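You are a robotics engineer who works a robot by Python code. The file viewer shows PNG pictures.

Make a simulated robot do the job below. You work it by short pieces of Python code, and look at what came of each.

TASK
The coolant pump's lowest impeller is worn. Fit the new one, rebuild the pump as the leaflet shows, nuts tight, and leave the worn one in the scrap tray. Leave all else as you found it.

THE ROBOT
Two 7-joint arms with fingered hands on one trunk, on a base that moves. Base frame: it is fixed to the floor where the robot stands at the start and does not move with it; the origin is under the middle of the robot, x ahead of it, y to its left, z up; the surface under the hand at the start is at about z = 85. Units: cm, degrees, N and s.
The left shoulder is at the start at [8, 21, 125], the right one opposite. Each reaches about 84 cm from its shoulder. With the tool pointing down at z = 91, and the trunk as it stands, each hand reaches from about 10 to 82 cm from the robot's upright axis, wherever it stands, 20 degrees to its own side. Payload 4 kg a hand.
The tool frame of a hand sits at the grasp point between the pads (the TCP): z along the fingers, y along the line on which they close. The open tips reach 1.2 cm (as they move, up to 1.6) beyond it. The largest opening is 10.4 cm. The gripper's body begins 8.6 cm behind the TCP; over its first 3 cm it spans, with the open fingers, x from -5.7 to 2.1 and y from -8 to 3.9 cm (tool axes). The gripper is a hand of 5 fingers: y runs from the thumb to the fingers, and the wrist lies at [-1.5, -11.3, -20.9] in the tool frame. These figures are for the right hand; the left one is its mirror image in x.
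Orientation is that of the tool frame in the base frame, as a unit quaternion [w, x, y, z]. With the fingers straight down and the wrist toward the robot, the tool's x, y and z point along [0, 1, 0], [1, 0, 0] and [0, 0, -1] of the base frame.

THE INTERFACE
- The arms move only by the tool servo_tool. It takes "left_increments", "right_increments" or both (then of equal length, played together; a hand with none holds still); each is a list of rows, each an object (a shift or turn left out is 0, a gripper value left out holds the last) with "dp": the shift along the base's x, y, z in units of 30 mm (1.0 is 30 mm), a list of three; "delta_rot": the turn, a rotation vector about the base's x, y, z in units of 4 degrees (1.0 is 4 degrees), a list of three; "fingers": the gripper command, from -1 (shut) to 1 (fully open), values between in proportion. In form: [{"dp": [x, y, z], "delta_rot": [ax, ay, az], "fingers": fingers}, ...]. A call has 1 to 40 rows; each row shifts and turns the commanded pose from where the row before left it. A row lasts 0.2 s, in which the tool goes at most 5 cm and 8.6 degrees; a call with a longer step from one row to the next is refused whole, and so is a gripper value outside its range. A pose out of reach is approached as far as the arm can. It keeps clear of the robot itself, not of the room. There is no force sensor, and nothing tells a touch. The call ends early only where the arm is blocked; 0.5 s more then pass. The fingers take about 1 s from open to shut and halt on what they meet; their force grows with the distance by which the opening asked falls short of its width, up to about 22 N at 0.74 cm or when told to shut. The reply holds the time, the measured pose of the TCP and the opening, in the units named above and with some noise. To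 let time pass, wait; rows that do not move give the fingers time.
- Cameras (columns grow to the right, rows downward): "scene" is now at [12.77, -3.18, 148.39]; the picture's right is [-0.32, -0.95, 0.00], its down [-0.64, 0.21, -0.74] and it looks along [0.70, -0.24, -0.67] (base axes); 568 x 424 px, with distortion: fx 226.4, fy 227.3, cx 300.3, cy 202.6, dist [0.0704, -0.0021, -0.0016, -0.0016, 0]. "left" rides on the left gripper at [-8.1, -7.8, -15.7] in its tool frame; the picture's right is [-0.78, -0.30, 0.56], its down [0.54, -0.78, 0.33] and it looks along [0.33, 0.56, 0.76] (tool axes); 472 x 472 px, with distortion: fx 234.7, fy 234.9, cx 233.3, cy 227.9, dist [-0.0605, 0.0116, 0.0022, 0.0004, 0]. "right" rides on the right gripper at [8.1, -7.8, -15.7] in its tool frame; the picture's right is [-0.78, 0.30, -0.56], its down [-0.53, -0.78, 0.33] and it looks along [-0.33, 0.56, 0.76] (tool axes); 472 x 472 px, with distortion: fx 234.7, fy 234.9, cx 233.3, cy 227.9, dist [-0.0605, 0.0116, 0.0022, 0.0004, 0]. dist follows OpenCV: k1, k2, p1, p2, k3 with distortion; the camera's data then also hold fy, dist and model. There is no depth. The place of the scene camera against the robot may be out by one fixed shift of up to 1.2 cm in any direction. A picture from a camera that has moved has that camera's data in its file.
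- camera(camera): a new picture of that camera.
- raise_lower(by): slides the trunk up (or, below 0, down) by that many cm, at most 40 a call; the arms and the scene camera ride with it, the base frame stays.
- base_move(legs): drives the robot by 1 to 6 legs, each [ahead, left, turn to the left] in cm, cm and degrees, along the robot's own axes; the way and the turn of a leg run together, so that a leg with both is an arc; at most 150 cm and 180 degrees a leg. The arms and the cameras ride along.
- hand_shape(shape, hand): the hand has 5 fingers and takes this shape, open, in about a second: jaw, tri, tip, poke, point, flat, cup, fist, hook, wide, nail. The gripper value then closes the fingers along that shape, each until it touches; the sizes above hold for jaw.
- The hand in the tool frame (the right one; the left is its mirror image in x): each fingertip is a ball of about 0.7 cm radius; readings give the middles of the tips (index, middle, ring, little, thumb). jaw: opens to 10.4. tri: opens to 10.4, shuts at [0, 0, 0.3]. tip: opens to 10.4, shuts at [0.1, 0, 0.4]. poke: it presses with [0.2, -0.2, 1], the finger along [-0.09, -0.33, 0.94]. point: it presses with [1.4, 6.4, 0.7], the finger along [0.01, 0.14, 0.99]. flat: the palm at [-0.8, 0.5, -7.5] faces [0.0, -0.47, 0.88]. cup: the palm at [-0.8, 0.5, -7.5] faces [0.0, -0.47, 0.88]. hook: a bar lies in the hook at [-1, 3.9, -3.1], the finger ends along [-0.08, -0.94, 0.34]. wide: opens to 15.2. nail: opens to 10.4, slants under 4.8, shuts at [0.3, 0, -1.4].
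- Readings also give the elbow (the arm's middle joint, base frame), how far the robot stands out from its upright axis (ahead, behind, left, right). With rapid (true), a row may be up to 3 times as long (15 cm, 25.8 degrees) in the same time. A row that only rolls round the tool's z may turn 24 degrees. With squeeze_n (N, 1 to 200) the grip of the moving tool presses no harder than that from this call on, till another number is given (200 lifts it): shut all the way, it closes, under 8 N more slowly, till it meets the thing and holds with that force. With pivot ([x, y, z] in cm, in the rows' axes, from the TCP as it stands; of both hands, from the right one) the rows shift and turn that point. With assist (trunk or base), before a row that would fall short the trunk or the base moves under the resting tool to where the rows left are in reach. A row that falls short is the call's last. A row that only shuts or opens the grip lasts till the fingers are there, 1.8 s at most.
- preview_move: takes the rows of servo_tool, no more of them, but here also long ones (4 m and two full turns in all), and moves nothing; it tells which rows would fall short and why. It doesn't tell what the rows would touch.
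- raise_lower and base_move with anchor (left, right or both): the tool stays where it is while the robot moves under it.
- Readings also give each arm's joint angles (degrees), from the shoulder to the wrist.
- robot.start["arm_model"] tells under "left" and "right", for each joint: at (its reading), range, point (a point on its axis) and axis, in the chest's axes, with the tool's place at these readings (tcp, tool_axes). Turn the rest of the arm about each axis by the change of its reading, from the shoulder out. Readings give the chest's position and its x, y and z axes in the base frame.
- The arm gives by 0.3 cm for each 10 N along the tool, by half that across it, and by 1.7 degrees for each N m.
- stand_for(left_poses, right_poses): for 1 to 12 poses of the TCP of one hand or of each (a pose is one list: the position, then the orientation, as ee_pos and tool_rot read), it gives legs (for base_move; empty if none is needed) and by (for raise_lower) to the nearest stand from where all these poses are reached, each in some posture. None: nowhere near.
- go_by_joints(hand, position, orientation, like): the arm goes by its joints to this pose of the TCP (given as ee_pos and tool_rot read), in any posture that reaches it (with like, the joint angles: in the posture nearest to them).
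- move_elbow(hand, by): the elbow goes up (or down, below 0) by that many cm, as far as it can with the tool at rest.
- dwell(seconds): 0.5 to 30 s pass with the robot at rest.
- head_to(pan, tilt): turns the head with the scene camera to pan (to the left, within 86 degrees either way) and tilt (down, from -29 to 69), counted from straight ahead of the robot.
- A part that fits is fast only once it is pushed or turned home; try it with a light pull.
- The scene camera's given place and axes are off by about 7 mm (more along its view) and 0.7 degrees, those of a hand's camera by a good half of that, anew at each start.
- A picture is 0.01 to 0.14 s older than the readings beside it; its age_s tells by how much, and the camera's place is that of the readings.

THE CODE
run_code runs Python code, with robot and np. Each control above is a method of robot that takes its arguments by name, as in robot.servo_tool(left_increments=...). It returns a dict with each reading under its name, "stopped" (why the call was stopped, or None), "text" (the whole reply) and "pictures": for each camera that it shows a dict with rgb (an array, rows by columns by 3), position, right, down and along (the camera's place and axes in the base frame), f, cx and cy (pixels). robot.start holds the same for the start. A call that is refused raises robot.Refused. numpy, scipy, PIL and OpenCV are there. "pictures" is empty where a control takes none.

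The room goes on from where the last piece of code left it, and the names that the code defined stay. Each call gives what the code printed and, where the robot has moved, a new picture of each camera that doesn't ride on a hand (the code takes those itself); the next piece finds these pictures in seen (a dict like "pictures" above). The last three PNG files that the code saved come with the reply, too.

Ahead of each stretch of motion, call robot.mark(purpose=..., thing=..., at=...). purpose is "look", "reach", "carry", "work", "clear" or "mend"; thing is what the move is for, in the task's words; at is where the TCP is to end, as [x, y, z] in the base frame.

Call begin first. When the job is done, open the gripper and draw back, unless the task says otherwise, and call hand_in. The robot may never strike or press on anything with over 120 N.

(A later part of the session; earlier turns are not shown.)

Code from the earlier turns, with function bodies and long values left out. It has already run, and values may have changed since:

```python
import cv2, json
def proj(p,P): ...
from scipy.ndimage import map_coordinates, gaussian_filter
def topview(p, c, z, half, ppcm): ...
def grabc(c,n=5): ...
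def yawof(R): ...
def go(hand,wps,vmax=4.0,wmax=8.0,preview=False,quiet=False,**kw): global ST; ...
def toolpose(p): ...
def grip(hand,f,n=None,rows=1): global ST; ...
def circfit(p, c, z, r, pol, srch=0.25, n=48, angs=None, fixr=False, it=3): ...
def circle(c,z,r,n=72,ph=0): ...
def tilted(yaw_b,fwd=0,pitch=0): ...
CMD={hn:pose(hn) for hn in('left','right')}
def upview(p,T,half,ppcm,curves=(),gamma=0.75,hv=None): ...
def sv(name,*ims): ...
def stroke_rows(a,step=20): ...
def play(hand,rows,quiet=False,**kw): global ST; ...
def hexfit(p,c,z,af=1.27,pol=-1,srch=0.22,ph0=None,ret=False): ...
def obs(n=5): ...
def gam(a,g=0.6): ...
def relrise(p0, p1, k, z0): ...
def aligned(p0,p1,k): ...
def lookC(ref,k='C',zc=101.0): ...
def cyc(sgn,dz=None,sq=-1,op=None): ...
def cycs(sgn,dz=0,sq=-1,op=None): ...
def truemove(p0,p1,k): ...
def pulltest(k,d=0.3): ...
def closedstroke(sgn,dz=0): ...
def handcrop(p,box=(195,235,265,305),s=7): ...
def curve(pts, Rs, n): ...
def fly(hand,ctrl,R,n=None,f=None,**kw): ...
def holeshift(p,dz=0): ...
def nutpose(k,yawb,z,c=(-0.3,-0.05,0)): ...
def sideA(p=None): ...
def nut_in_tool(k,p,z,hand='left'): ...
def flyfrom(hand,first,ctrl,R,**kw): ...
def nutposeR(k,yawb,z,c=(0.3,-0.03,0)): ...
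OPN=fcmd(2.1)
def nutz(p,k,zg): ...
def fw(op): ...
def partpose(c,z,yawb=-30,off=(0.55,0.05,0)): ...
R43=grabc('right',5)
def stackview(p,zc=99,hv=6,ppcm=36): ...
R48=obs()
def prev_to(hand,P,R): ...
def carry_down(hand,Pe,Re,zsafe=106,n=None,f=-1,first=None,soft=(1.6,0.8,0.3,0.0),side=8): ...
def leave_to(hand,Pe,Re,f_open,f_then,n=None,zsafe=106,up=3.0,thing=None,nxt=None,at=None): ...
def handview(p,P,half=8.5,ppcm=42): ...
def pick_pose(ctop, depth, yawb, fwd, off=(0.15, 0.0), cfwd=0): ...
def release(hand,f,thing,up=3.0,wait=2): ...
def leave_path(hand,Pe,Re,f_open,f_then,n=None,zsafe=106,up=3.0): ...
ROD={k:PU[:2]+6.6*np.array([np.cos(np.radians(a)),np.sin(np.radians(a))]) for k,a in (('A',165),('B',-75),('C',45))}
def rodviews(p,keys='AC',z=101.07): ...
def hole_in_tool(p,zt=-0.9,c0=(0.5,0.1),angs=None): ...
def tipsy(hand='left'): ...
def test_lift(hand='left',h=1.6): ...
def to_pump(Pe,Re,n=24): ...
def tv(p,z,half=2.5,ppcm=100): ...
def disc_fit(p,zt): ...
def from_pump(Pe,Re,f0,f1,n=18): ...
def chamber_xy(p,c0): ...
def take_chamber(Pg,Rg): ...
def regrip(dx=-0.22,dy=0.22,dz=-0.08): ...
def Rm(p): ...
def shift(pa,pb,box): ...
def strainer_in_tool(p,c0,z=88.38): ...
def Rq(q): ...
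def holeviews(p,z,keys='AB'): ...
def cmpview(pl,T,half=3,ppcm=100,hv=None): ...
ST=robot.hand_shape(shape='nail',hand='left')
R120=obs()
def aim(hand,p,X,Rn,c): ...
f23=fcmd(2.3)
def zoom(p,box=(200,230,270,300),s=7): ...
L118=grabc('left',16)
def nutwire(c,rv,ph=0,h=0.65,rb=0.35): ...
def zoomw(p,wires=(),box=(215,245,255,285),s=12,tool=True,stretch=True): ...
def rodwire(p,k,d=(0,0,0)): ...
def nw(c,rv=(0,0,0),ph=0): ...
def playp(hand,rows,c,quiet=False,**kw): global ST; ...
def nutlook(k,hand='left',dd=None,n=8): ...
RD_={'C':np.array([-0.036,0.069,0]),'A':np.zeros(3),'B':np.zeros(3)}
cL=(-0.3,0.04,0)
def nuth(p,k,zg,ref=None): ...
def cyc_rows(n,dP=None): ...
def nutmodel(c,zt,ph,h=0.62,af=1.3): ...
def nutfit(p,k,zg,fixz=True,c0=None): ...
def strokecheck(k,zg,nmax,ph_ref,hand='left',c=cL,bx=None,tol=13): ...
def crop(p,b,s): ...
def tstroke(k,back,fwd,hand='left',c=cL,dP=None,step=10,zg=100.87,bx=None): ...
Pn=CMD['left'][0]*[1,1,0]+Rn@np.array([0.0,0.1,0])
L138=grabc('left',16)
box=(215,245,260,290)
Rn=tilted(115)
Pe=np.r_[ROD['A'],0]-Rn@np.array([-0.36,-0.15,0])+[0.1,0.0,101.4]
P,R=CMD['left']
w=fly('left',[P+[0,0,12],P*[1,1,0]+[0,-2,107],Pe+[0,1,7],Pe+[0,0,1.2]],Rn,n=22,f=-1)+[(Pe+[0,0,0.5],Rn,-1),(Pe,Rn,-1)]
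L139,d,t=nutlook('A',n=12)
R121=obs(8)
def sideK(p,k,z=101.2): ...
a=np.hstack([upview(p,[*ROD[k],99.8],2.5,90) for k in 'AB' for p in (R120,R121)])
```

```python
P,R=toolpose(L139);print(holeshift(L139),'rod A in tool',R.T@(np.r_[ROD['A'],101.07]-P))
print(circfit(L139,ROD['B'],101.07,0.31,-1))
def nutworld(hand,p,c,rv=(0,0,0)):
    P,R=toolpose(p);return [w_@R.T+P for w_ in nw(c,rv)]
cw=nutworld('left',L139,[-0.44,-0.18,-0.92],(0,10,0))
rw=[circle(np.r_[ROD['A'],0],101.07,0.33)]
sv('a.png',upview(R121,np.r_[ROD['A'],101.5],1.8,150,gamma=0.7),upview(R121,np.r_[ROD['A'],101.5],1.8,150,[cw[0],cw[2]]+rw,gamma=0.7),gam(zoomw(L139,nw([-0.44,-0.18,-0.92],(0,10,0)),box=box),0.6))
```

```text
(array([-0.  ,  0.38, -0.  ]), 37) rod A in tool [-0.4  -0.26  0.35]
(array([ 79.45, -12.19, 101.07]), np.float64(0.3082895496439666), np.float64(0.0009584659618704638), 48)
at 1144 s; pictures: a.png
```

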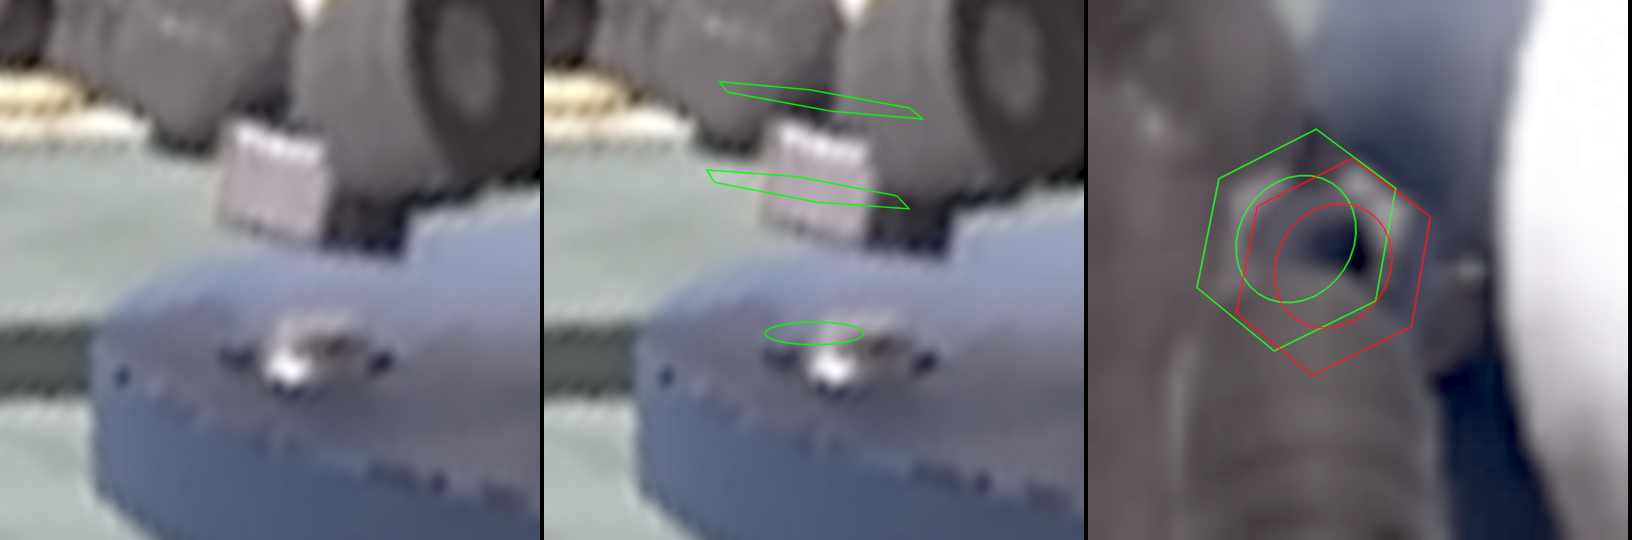

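```python
Pn=CMD['left'][0]*[1,1,0]+[0.06,-0.11,0]
go('left',[(Pn+[0,0,101.1],Rn,-1),(Pn+[0,0,100.8],Rn,-1)])
L140=grabc('left',12);R122=obs(8);P,R=toolpose(L140)
cb=circfit(L140,ROD['B'],101.07,0.31,-1)[0];d=cb-np.r_[ROD['B'],101.07]
print('rod A in tool',R.T@(np.r_[ROD['A'],101.07]+d-P),ST['left_fingertips'][0],ST['left_fingertips'][4])
sv('b.png',upview(R122,np.r_[ROD['A'],101.5],1.8,150,gamma=0.7),gam(zoomw(L140,box=box),0.6),gam(zoomw(L140,rodwire(L140,'A',d),box=box),0.6))
```

```text
left t 1144.4 P [ 71.14  -4.14 100.85] err [-0.03  0.04  0.05] yaw 99.9 rerr [ 0.1   0.12 -0.13] open 0.8 q [-62.1, 75.9, 106.7, 84.7, -115.5, -74.6, 98.7]  
rod A in tool [-0.33 -0.1  -0.17] [-0.38, 1.02, -1.38] [-0.27, -1.33, -1.56]
at 1144 s; pictures: scene, b.png
```

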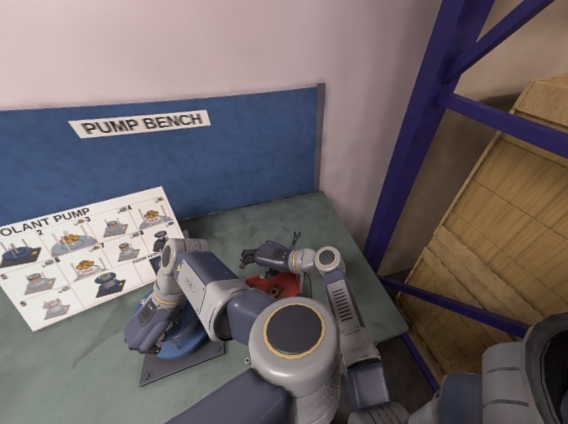

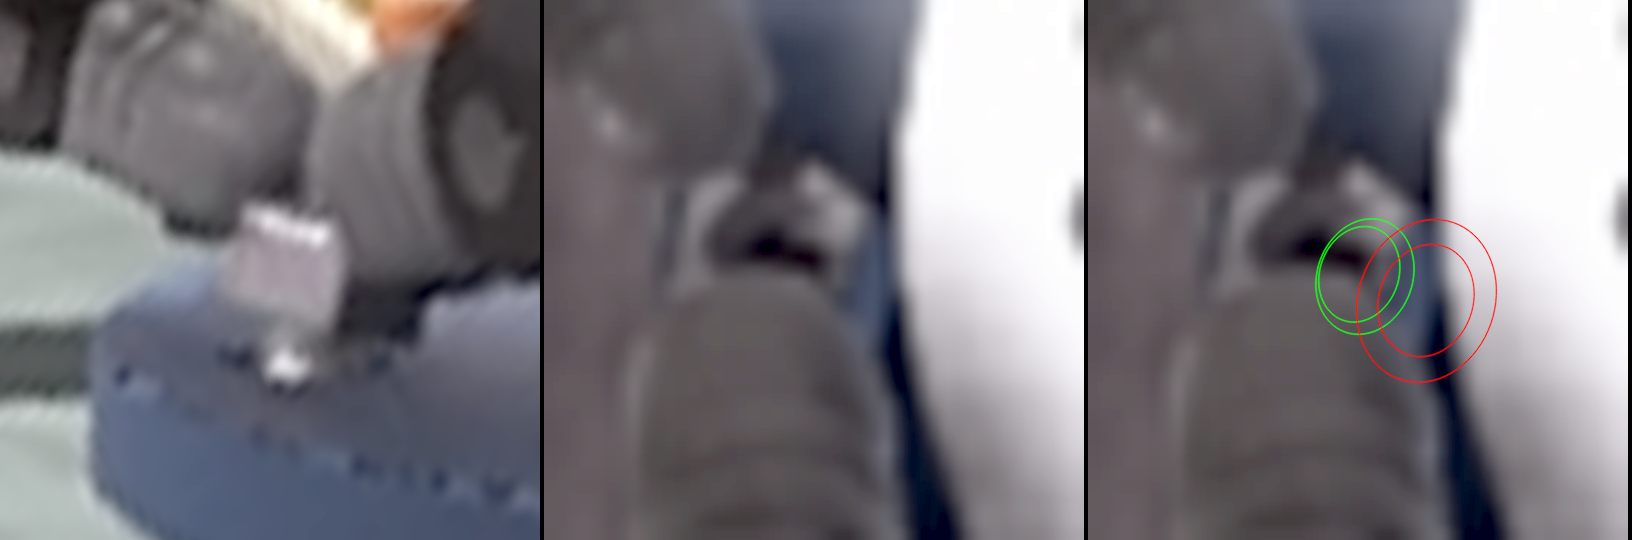

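```python
go('left',[(Pn+[0,0,100.6],Rn,-1),(Pn+[0,0,100.35],Rn,-1)])
L141=grabc('left',12);R123=obs(8);P,R=toolpose(L141)
cb=circfit(L141,ROD['B'],101.07,0.31,-1)[0];d=cb-np.r_[ROD['B'],101.07]
print('rod A in tool',R.T@(np.r_[ROD['A'],101.07]+d-P),ST['left_fingertips'][0],ST['left_fingertips'][4])
sv('c.png',upview(R123,np.r_[ROD['A'],101.5],1.8,150,gamma=0.7),gam(zoomw(L141,box=box),0.6),gam(zoomw(L141,rodwire(L141,'A',d),box=box),0.6))
```

```text
left t 1145.4 P [ 71.21  -4.18 100.49] err [ 0.04 -0.    0.14] yaw 99.9 rerr [ 0.1   0.12 -0.13] open 0.82 q [-62.0, 75.5, 106.9, 84.3, -115.2, -74.5, 99.0]  
rod A in tool [-0.39 -0.07 -0.62] [-0.38, 1.02, -1.38] [-0.42, -1.27, -1.46]
at 1149 s; pictures: scene, c.png
```

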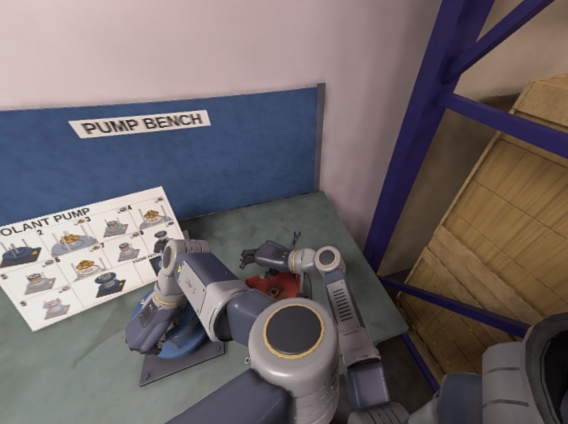

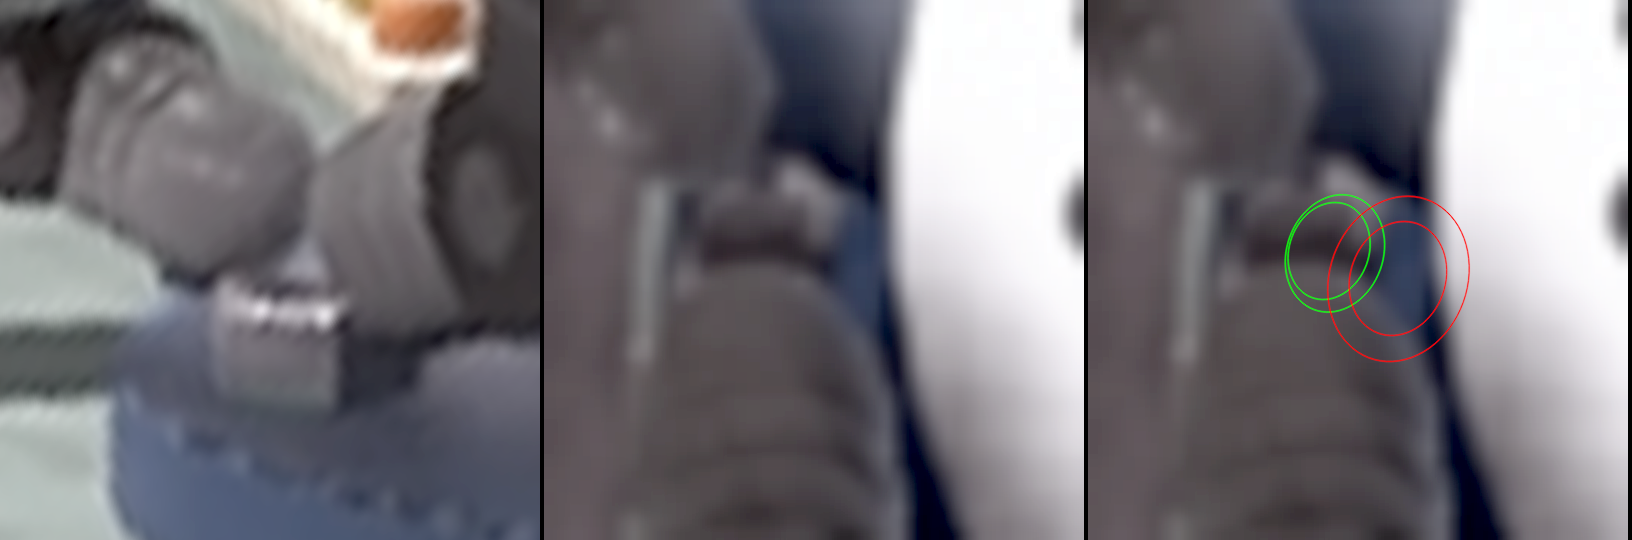

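```python
ims=[]
lst=[('L141','C'),('L139','C'),('L136','C'),('L17','C'),('L17','B'),('L11','C'),('L19','B'),('LA0','B')]
for n_,k in lst:
    p=globals()[n_];T=np.r_[ROD[k],100.8];v=T-p['position'];el=np.degrees(np.arctan2(-v[2],np.linalg.norm(v[:2])))
    a=upview(p,T,1.3,170,gamma=0.7).copy();cv2.putText(a,'%s %s el%.0f d%.0f'%(n_,k,el,np.linalg.norm(v)),(4,18),0,0.6,(0,255,0),2);ims.append(a)
sv('a.png',np.vstack([np.hstack(ims[:4]),np.hstack(ims[4:])]))
sv('b.png',upview(R121,[77.77,-5.86,97],11,40,hv=8),upview(R123,[77.77,-5.86,97],11,40,hv=8))
```

```text
at 1149 s; pictures: a.png, b.png
```

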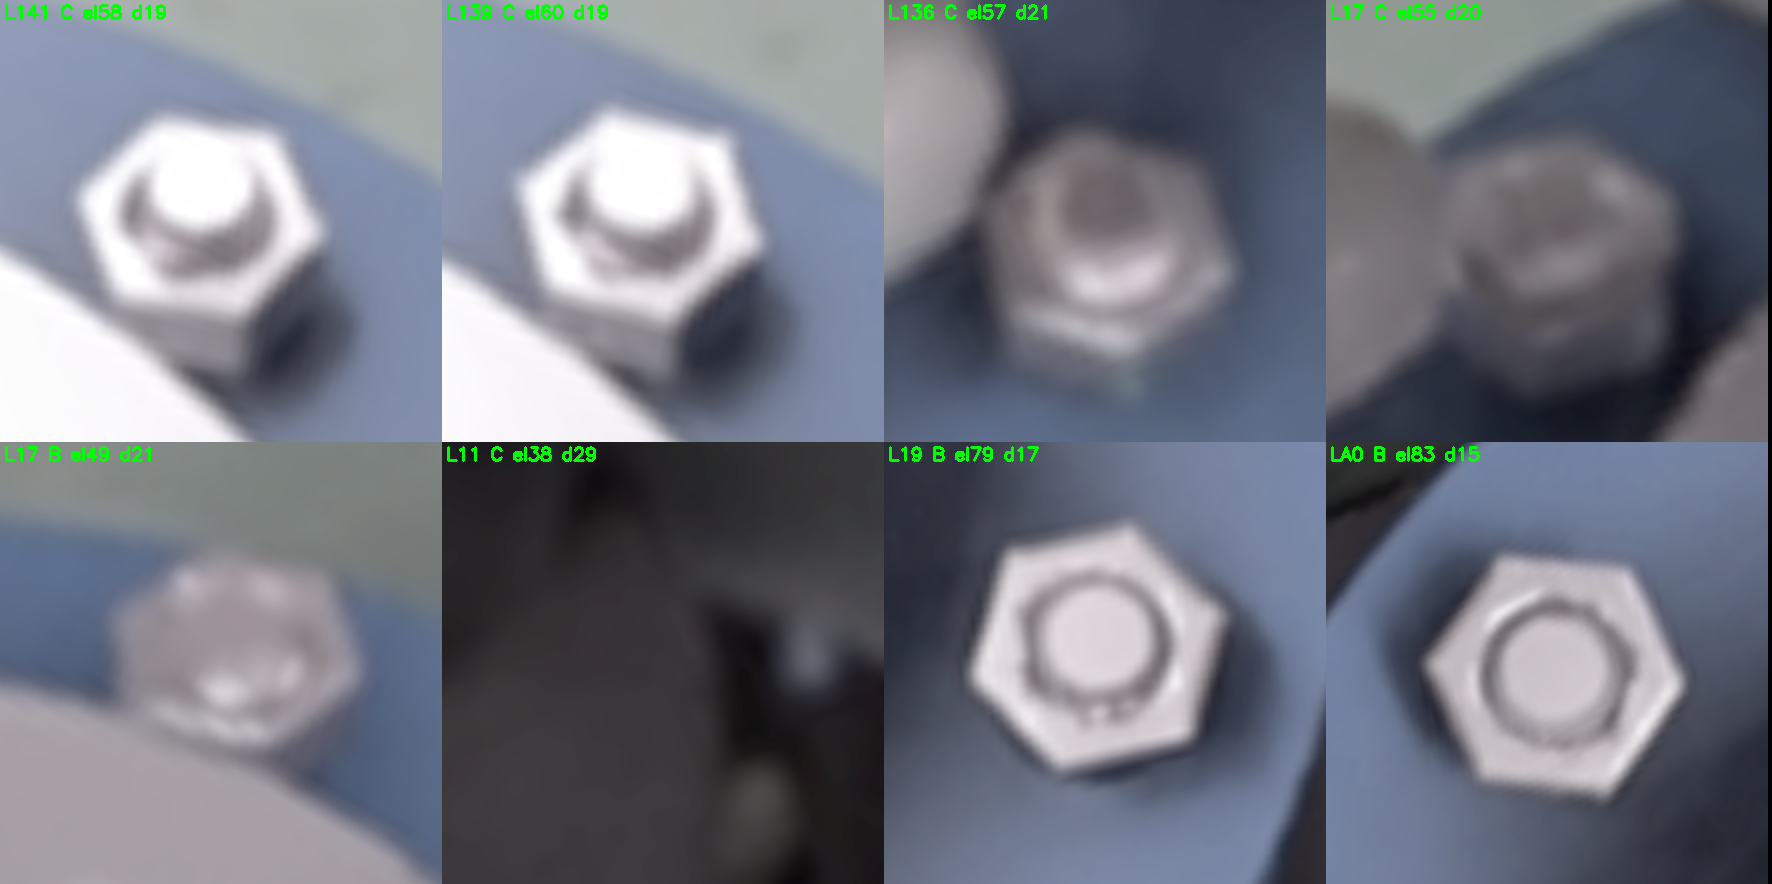

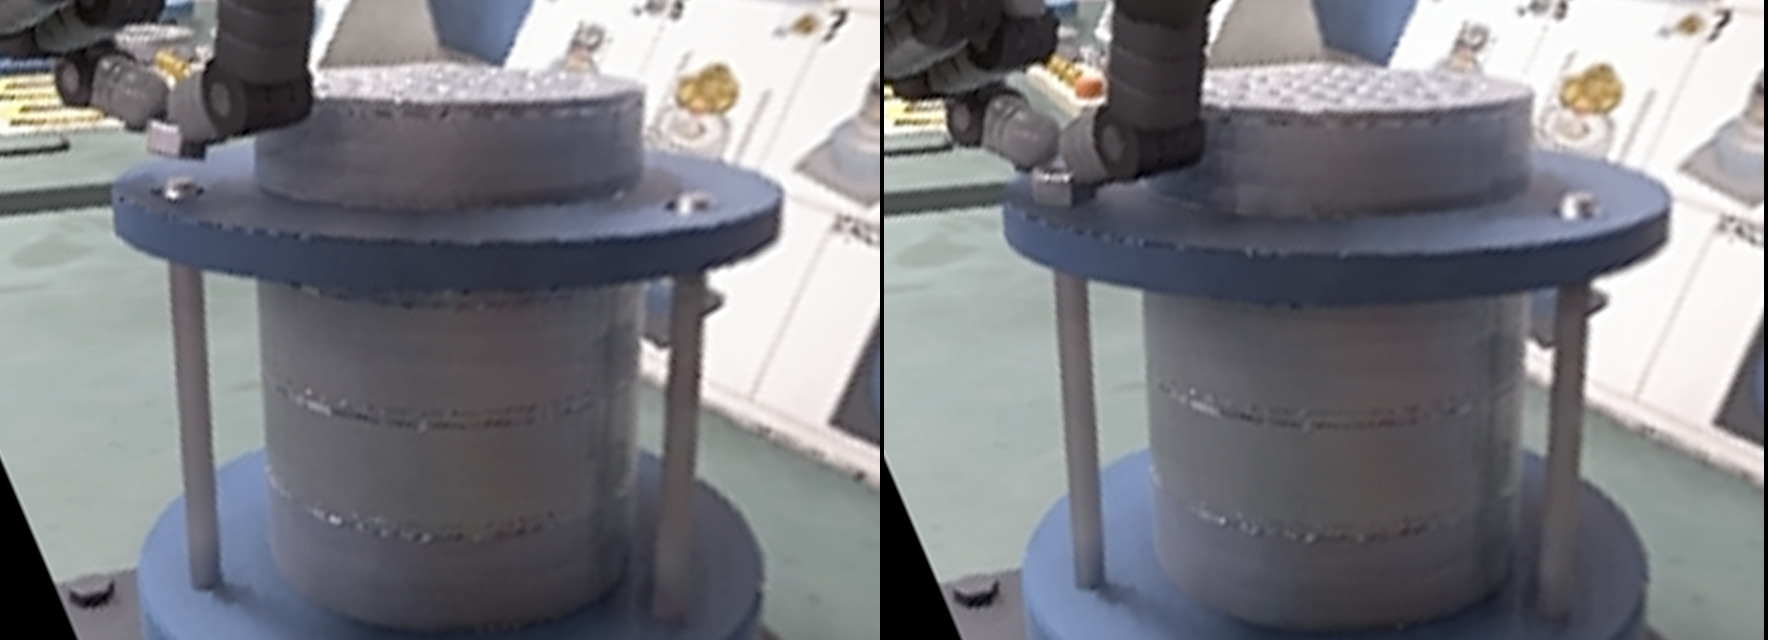

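```python
robot.mark(purpose='work',thing='second nut',at=[71.2,-4.3,100.3])
c1=(-0.37,-0.08,0)
playp('left',stroke_rows(-60,15)+[{'fingers':OPN}],c1)
L142=grabc('left',12);R124=obs(8);P,R=toolpose(L142);print(ST['left_fingertips'][0],ST['left_fingertips'][4])
sv('c.png',upview(R124,np.r_[ROD['A'],101.5],1.8,150,gamma=0.7),gam(zoomw(L142,box=box),0.6),L142['rgb'])
sv('b.png',upview(R123,[77.77,-5.86,97],11,40,hv=8),upview(R124,[77.77,-5.86,97],11,40,hv=8))
```

```text
left t 1151.7 P [ 71.28  -3.82 100.42] err [-0.1   0.04  0.07] yaw 39.9 rerr [ 0.2   0.16 -0.05] open 2.16 q [-73.5, 81.9, 120.2, 109.4, -85.6, -29.4, 22.2]  
[-0.32, 1.78, -1.35] [-0.18, -1.86, -1.48]
at 1152 s; pictures: scene, c.png, b.png
```

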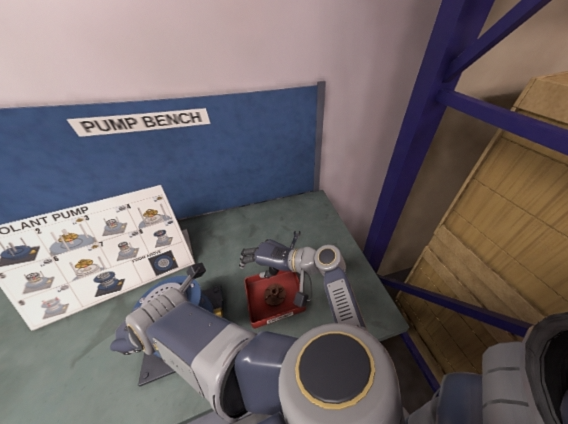

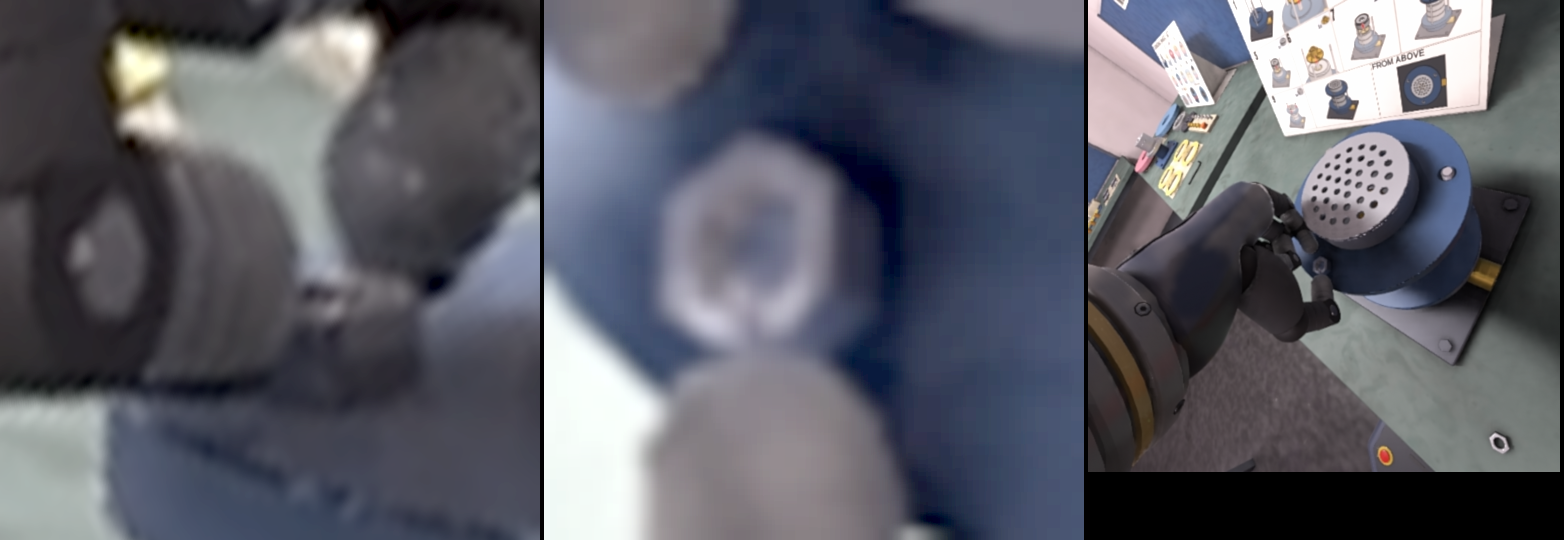

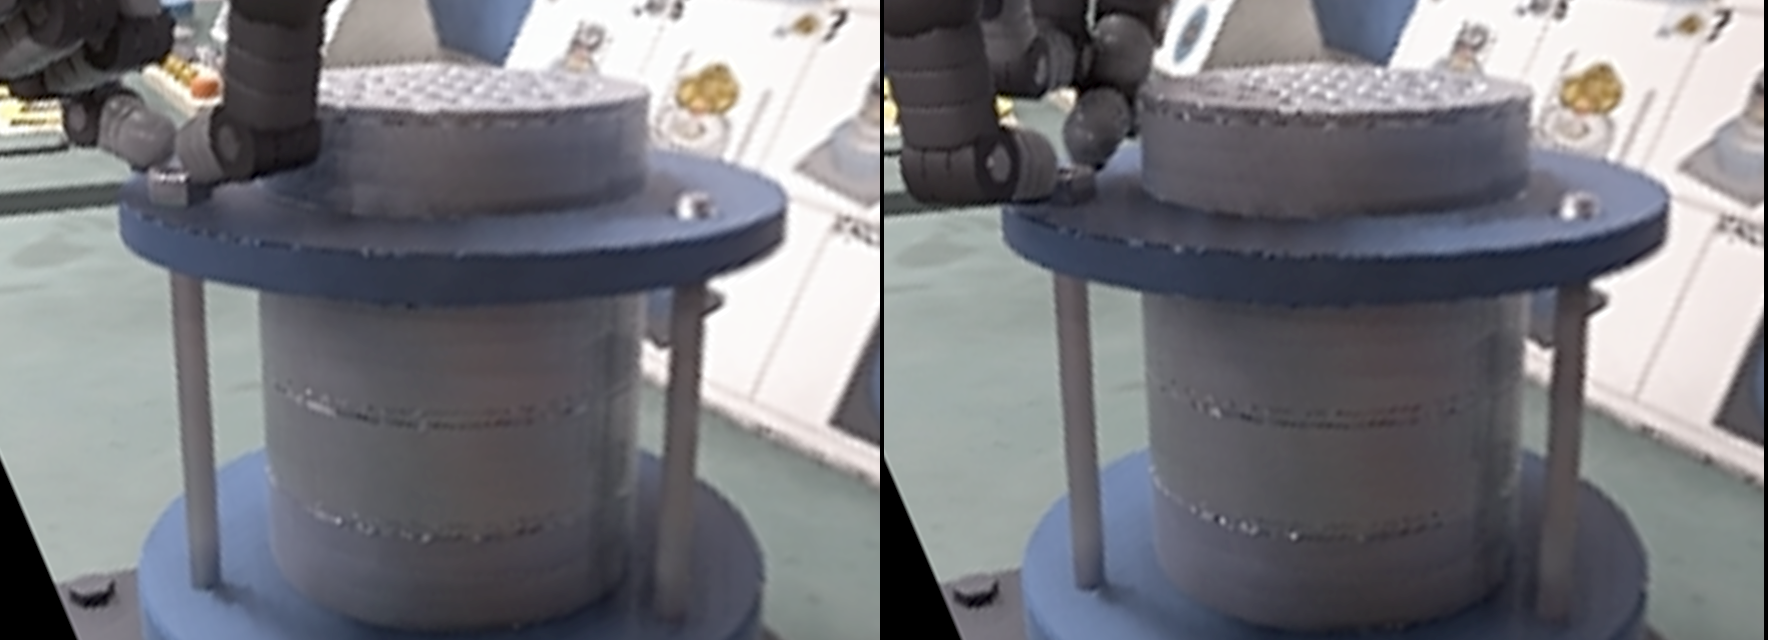

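```python
XC=np.array([82.58,-1.07,0])   # command-frame pivot that was used on nut C
Rn=tilted(-45);Pe=XC-Rn@np.array(cL)+[0,0,100.9];print(Pe)
P,R=CMD['left']
w=flyfrom('left',[(P+[0,0,1.0],R,OPN),(P+[0,0,2.6],R,OPN)],[P*[1,1,0]+[0,0,106],Pe*[1,1,0]+[-3,2,107],Pe+[0,0,4],Pe+[0,0,1.2]],Rn,n=18,f=OPN)+[(Pe+[0,0,0.5],Rn,OPN),(Pe,Rn,OPN)]
print([(x[0].round(1).tolist(),round(yawof(x[1]))) for x in w])
go('left',w,preview=True)
```

```text
[ 82.82  -0.89 100.9 ]
[([71.4, -3.9, 101.4], 40), ([71.4, -3.9, 103.0], 40), ([71.4, -3.8, 103.3], 37), ([71.6, -3.7, 103.7], 33), ([71.9, -3.6, 104.1], 29), ([72.5, -3.2, 104.6], 24), ([73.3, -2.8, 105.0], 18), ([74.4, -2.4, 105.4], 11), ([75.6, -1.9, 105.6], 4), ([76.8, -1.4, 105.7], -3), ([78.1, -1.1, 105.7], -10), ([79.3, -0.8, 105.5], -17), ([80.3, -0.6, 105.2], -24), ([81.2, -0.6, 104.8], -31), ([81.8, -0.6, 104.3], -38), ([82.3, -0.7, 103.8], -44), ([82.6, -0.8, 103.3], -49), ([82.7, -0.8, 102.8], -53), ([82.8, -0.9, 102.4], -57), ([82.8, -0.9, 102.1], -60), ([82.8, -0.9, 101.4], -60), ([82.8, -0.9, 100.9], -60)]
22 every row is in reach
left fingertips at the last pose, as now bent (base frame): [[83.4, -2.6, 102.3], [83.4, -0.1, 105.7], [84.6, 1.1, 106.7], [85.6, 1.6, 107.4], [81.7, 0.7, 102.4]]
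at 1152 s; pictures: scene
```

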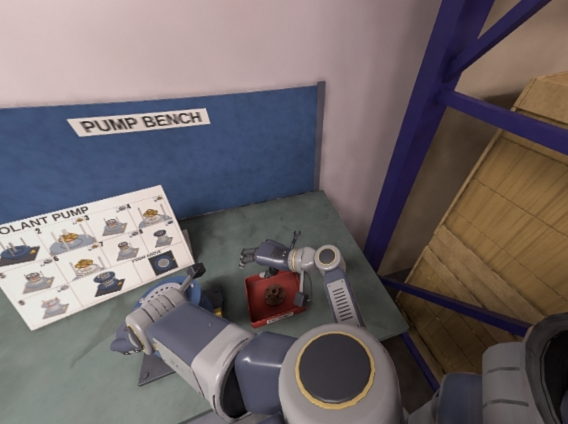

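```python
robot.mark(purpose='mend',thing='first nut, too deep and tipping the cover',at=[82.8,-1.0,99.65])
go('left',w)
L143=grabc('left',12);R125=obs(8);P,R=toolpose(L143);print(P)
cb=circfit(L143,ROD['B'],101.07,0.31,-1);print(cb)
w_,z,ph=nutfit(L143,'C',100.72,c0=ROD['C']+RD_['C'][:2])
sv('a.png',L143['rgb'],gam(zoomw(L143,w_,box=(220,250,262,292)),0.7),upview(R125,np.r_[ROD['A'],101.0],1.8,130,gamma=0.7))
sv('b.png',upview(R124,[77.77,-5.86,97],11,40,hv=8),upview(R125,[77.77,-5.86,97],11,40,hv=8))
```

```text
left t 1156.5 P [ 82.77  -0.8  100.84] err [-0.05  0.09 -0.06] yaw -60.2 rerr [ 0.06 -0.22 -0.2 ] open 2.16 q [-24.0, 60.0, 87.8, 82.8, -23.9, -97.1, -102.9]  
[ 82.67  -0.71 100.91]
(array([ 79.49, -12.09, 101.07]), np.float64(0.41913363399900055), np.float64(0.027338271789697277), 45)
nut C top z 100.78 phase 17.2 cross -0.01 score 0.74 in tool [-0.42  0.27]
at 1157 s; pictures: scene, a.png, b.png
```

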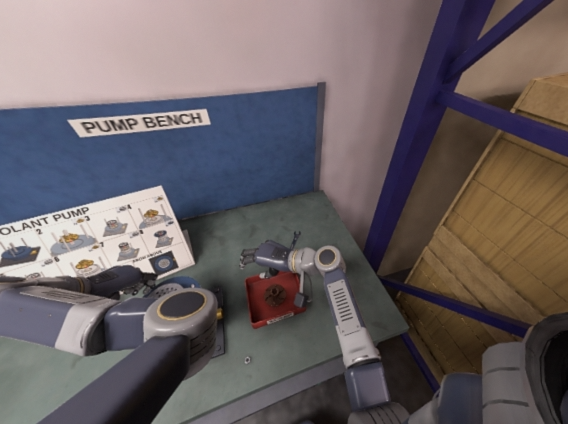

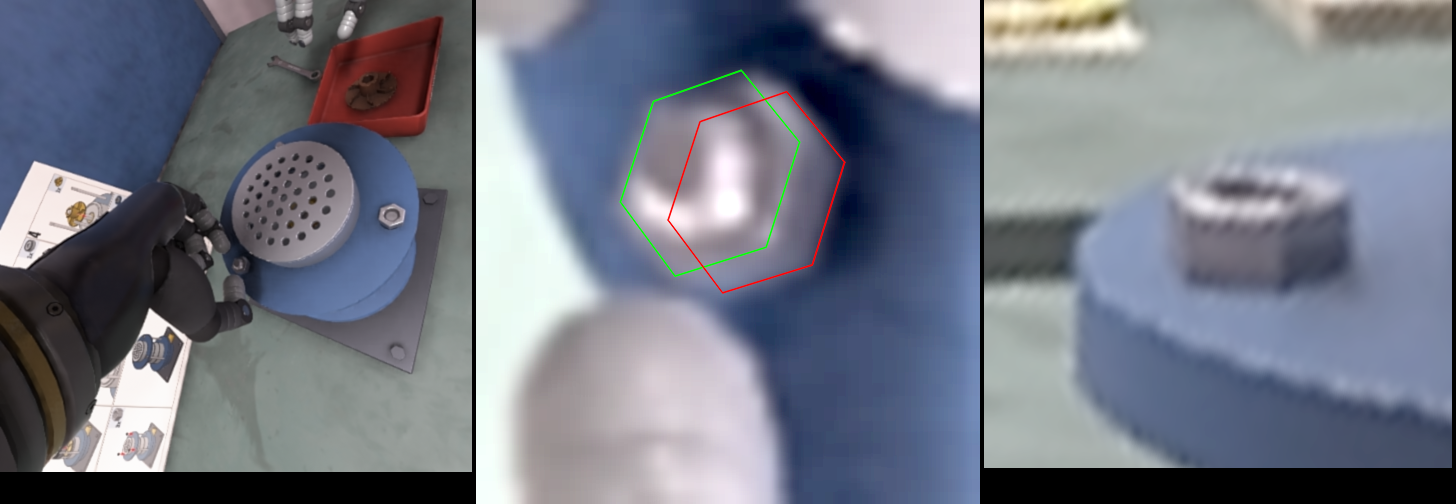

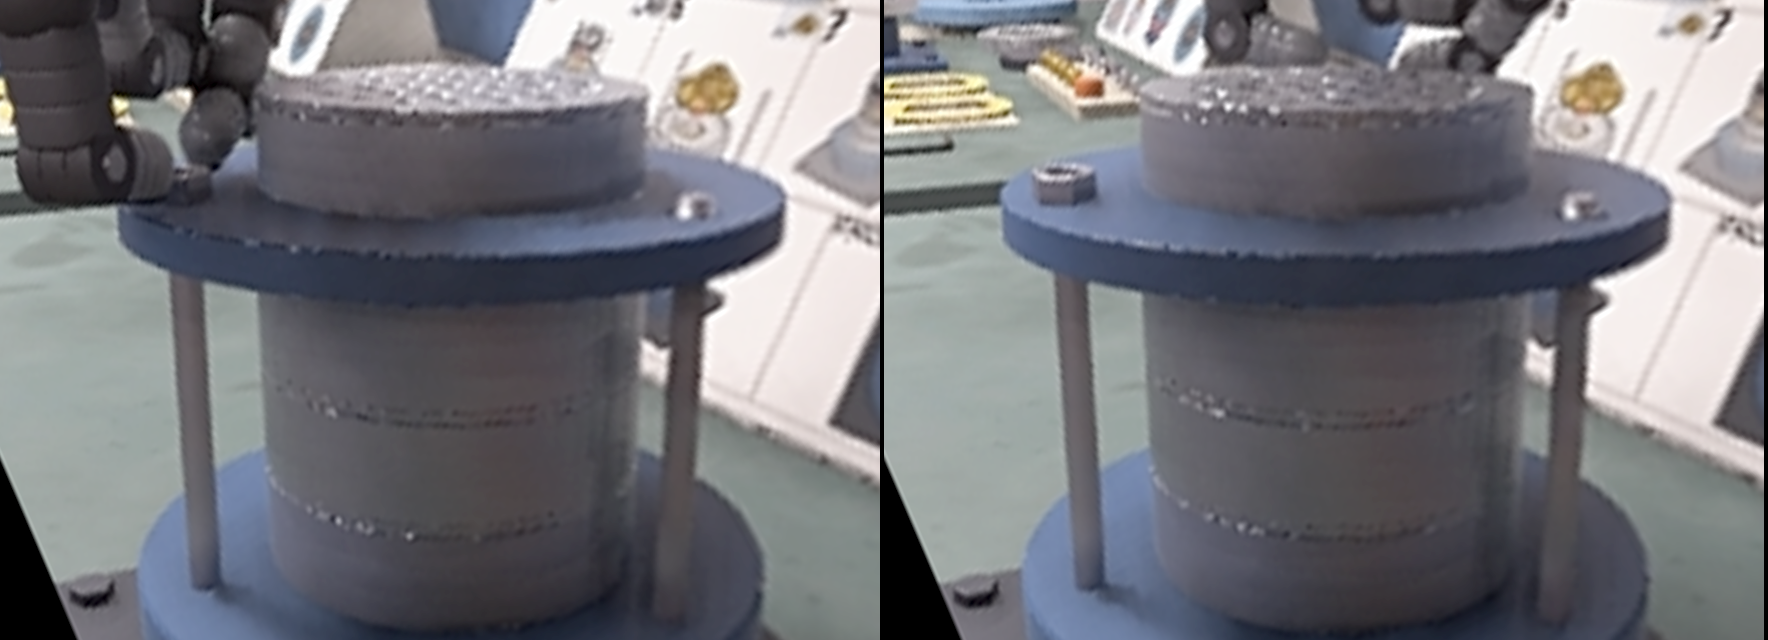

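```python
ims=[]
for n_ in ('L135','L136','L139','L140','L141','L143'):
    p=globals()[n_];print(n_,end=' ');w_,z,ph=nutfit(p,'C',100.72,c0=ROD['C']+RD_['C'][:2])
    a=gam(topview(p,ROD['C'],100.72,1.2,130),0.7).copy();ims.append(a)
sv('a.png',*ims)
print(hexfit(L139,ROD['C'],100.72),hexfit(L141,ROD['C'],100.72),hexfit(L143,ROD['A'],101.35))
```

```text
L135 nut C top z 100.73 phase 29.3 cross -0.00 score 0.79 in tool [-0.33  0.26]
L136 nut C top z 100.84 phase 32.2 cross -0.05 score 0.78 in tool [-0.17  0.02]
L139 nut C top z 100.93 phase 32.2 cross 0.12 score 0.64 in tool [-11.7    0.98]
L140 nut C top z 101.16 phase 30.4 cross -0.01 score 0.60 in tool [-11.66   1.12]
L141 nut C top z 100.82 phase 37.2 cross 0.05 score 0.58 in tool [-11.7    1.01]
L143 nut C top z 100.78 phase 17.2 cross -0.01 score 0.74 in tool [-0.42  0.27]
(array([ 82.31,  -1.07, 100.72]), np.float64(32.5), np.float64(1.27), 0.002) (array([ 82.32,  -1.08, 100.72]), np.float64(38.6), np.float64(1.269), 0.001) (array([ 71.37,  -4.15, 101.35]), np.float64(17.4), np.float64(1.323), 0.003)
at 1157 s; pictures: a.png
```

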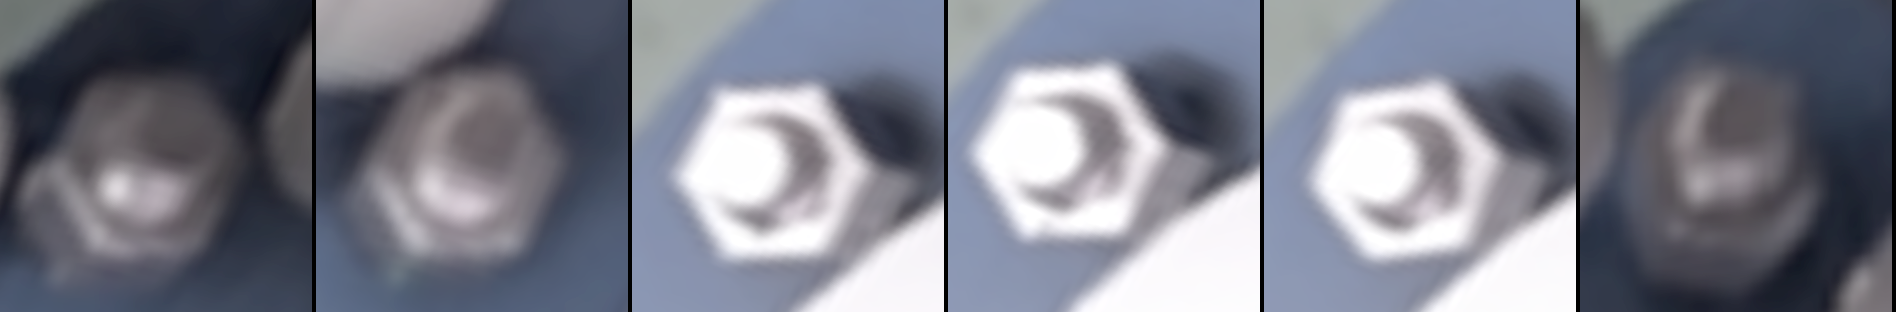

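```python
def coverlift(p,ref=R120):
    out=[]
    def prof(q,T,hv):
        a=upview(q,T,0.8,60,hv=hv,gamma=1.0).astype(float);return a
    # near flange bottom edge against the chamber, base rim as fixed reference, both in the same picture
    res=[]
    for q in (ref,p):
        v=[]
        for T,hv in (([74.3,-13.0,99.6],2.0),([74.2,-13.1,88.6],1.6)):
            a=prof(q,T,hv);b=(a[...,2]-a[...,0]).mean(1);v.append(b)
        res.append(v)
    def edge(b):
        b=gaussian_filter(b,2);g=-np.gradient(b);i=g.argmax();w_=g[max(0,i-8):i+9].clip(0);return (w_@np.arange(max(0,i-8),max(0,i-8)+len(w_)))/w_.sum()/60
    return round(float((edge(res[0][0])-edge(res[1][0]))-(edge(res[0][1])-edge(res[1][1]))),3)
print([coverlift(p) for p in (R43,R48,R120,R121,R122,R123,R124,R125)])
sv('a.png',*[upview(q,T,0.8,60,hv=hv,gamma=1.0) for q in (R120,R125) for T,hv in (([74.3,-13.0,99.6],2.0),([74.2,-13.1,88.6],1.6))])
```

```text
[-0.907, -0.851, 0.0, -0.045, -0.045, -0.285, 0.651, -0.29]
at 1157 s; pictures: a.png
```

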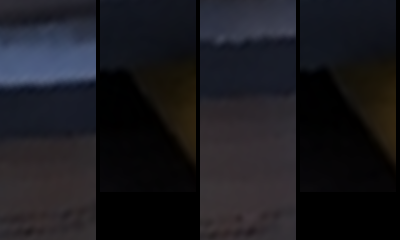

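```python
def edgez(q,T):
    a=upview(q,T,0.8,60,hv=2.0,gamma=1.0).astype(float).mean(1);b=gaussian_filter(np.log((a[:,2]+3)/(a[:,0]+3)),1.5)
    lo=np.median(b[170:200]);i=np.where(b>lo+0.3)[0].max();hi=np.median(b[i-30:i-10]);m=(lo+hi)/2
    j=i-25+np.where(b[i-25:i+25]>m)[0].max();return (j+(b[j]-m)/(b[j]-b[j+1]))/60
def coverlift(p,ref=None):
    ref=ref or R120;T=[74.3,-13.0,99.6]
    try: bg=shift(ref,p,BGBOX)[0]
    except Exception: bg=np.zeros(2)
    return round(float(edgez(ref,T)-edgez(p,T)),3),bg
q_=proj(R120,np.array([[72.5,-11,89.5]]))[0].astype(int);BGBOX=(q_[0]-25,q_[1]-25,q_[0]+25,q_[1]+25)
for p in (R43,R48,R120,R121,R122,R123,R124,R125):print(coverlift(p))
R=CMD['left'][1];P=CMD['left'][0];X=P+R@np.array(cL)+R@np.array([-0.11,0.18,0]);X[2]=99.62;dP=X-(P+R@np.array(cL));print(X)
rows=[{'dp':[float(a) for a in dP*[1,1,0.4]/3],'delta_rot':[0,0,-7/4]},{'dp':[0,0,float(dP[2]*0.35/3)],'delta_rot':[0,0,-6/4]},{'dp':[0,0,float(dP[2]*0.25/3)]}]+[{'fingers':-1}]+stroke_rows(53,18)+[{'fingers':OPN}]
playp('left',rows,cL,squeeze_n=200)
def rev_rows(n): return (stroke_rows(-60,20)+[{'fingers':-1}]+stroke_rows(60,20)+[{'fingers':OPN}])*n
def stat(k,zg,hand='left'):
    p=grabc(hand,10);print('TCPz %.2f'%toolpose(p)[0][2],end=' ');w_,z,ph=nutfit(p,k,zg,c0=ROD[k]+RD_[k][:2]);return p,w_
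L144,w_=stat('C',100.8);R126=obs(6);print('lift',coverlift(R126))
sv('b.png',gam(zoomw(L144,w_,box=box),0.7),upview(R126,[77.77,-5.86,97],11,40,hv=6))
```

```text
(-0.095, array([-3.08,  0.01], dtype=float32))
(-0.078, array([-3.11, -0.01], dtype=float32))
(0.0, array([0., 0.], dtype=float32))
(0.885, array([-0.95, -1.06], dtype=float32))
(0.89, array([-0.91, -1.08], dtype=float32))
(0.669, array([-0.98, -1.08], dtype=float32))
(0.673, array([-1.72, -1.41], dtype=float32))
(0.663, array([ 0.37, -0.02], dtype=float32))
[82.57 -1.28 99.62]
left t 1160.4 P [82.52 -0.85 99.65] err [-0.12  0.14  0.03] yaw -20.3 rerr [ 0.    0.   -0.27] open 2.14 q [-41.1, 62.9, 101.1, 96.1, -25.8, -69.7, -74.3]  
TCPz 99.59 nut C top z 100.68 phase 5.2 cross -0.07 score 0.55 in tool [-0.3  -0.01]
lift (0.576, array([ 0.33, -0.07], dtype=float32))
at 1160 s; pictures: scene, b.png
```

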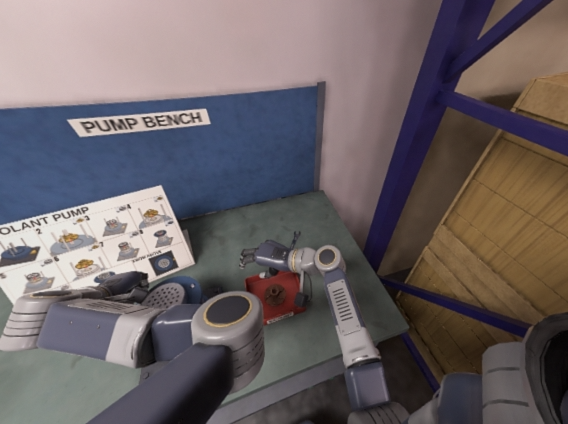

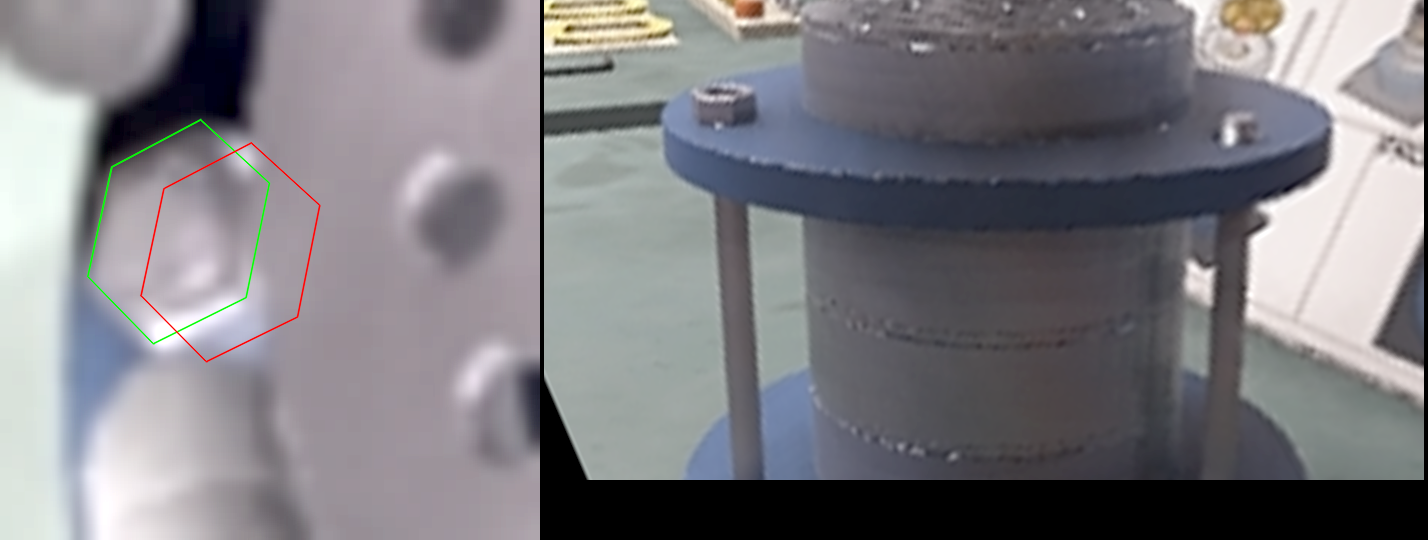

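```python
playp('left',rev_rows(3),cL,quiet=True)
hist=[]
for i in range(4):
    L144,w_=stat('C',100.85);R126=obs(6);lf=coverlift(R126);print('lift',lf);hist.append(lf[0])
    if lf[0]<0.03 or (len(hist)>1 and hist[-2]-hist[-1]<0.03):break
    if i<3: playp('left',rev_rows(1),cL,quiet=True)
sv('c.png',gam(zoomw(L144,w_,box=box),0.7),upview(R126,[77.77,-5.86,97],11,40,hv=6))
```

```text
TCPz 99.59 nut C top z 100.63 phase 41.8 cross -0.02 score 0.69 in tool [-0.34  0.06]
lift (0.089, array([-0.13, -0.31], dtype=float32))
TCPz 99.57 nut C top z 100.65 phase 4.4 cross -0.13 score 0.68 in tool [-0.3   0.03]
lift (0.033, array([-0.25, -0.33], dtype=float32))
TCPz 99.56 nut C top z 100.65 phase 4.6 cross -0.13 score 0.68 in tool [-0.28  0.04]
lift (0.006, array([-0.3 , -0.32], dtype=float32))
at 1178 s; pictures: scene, c.png
```

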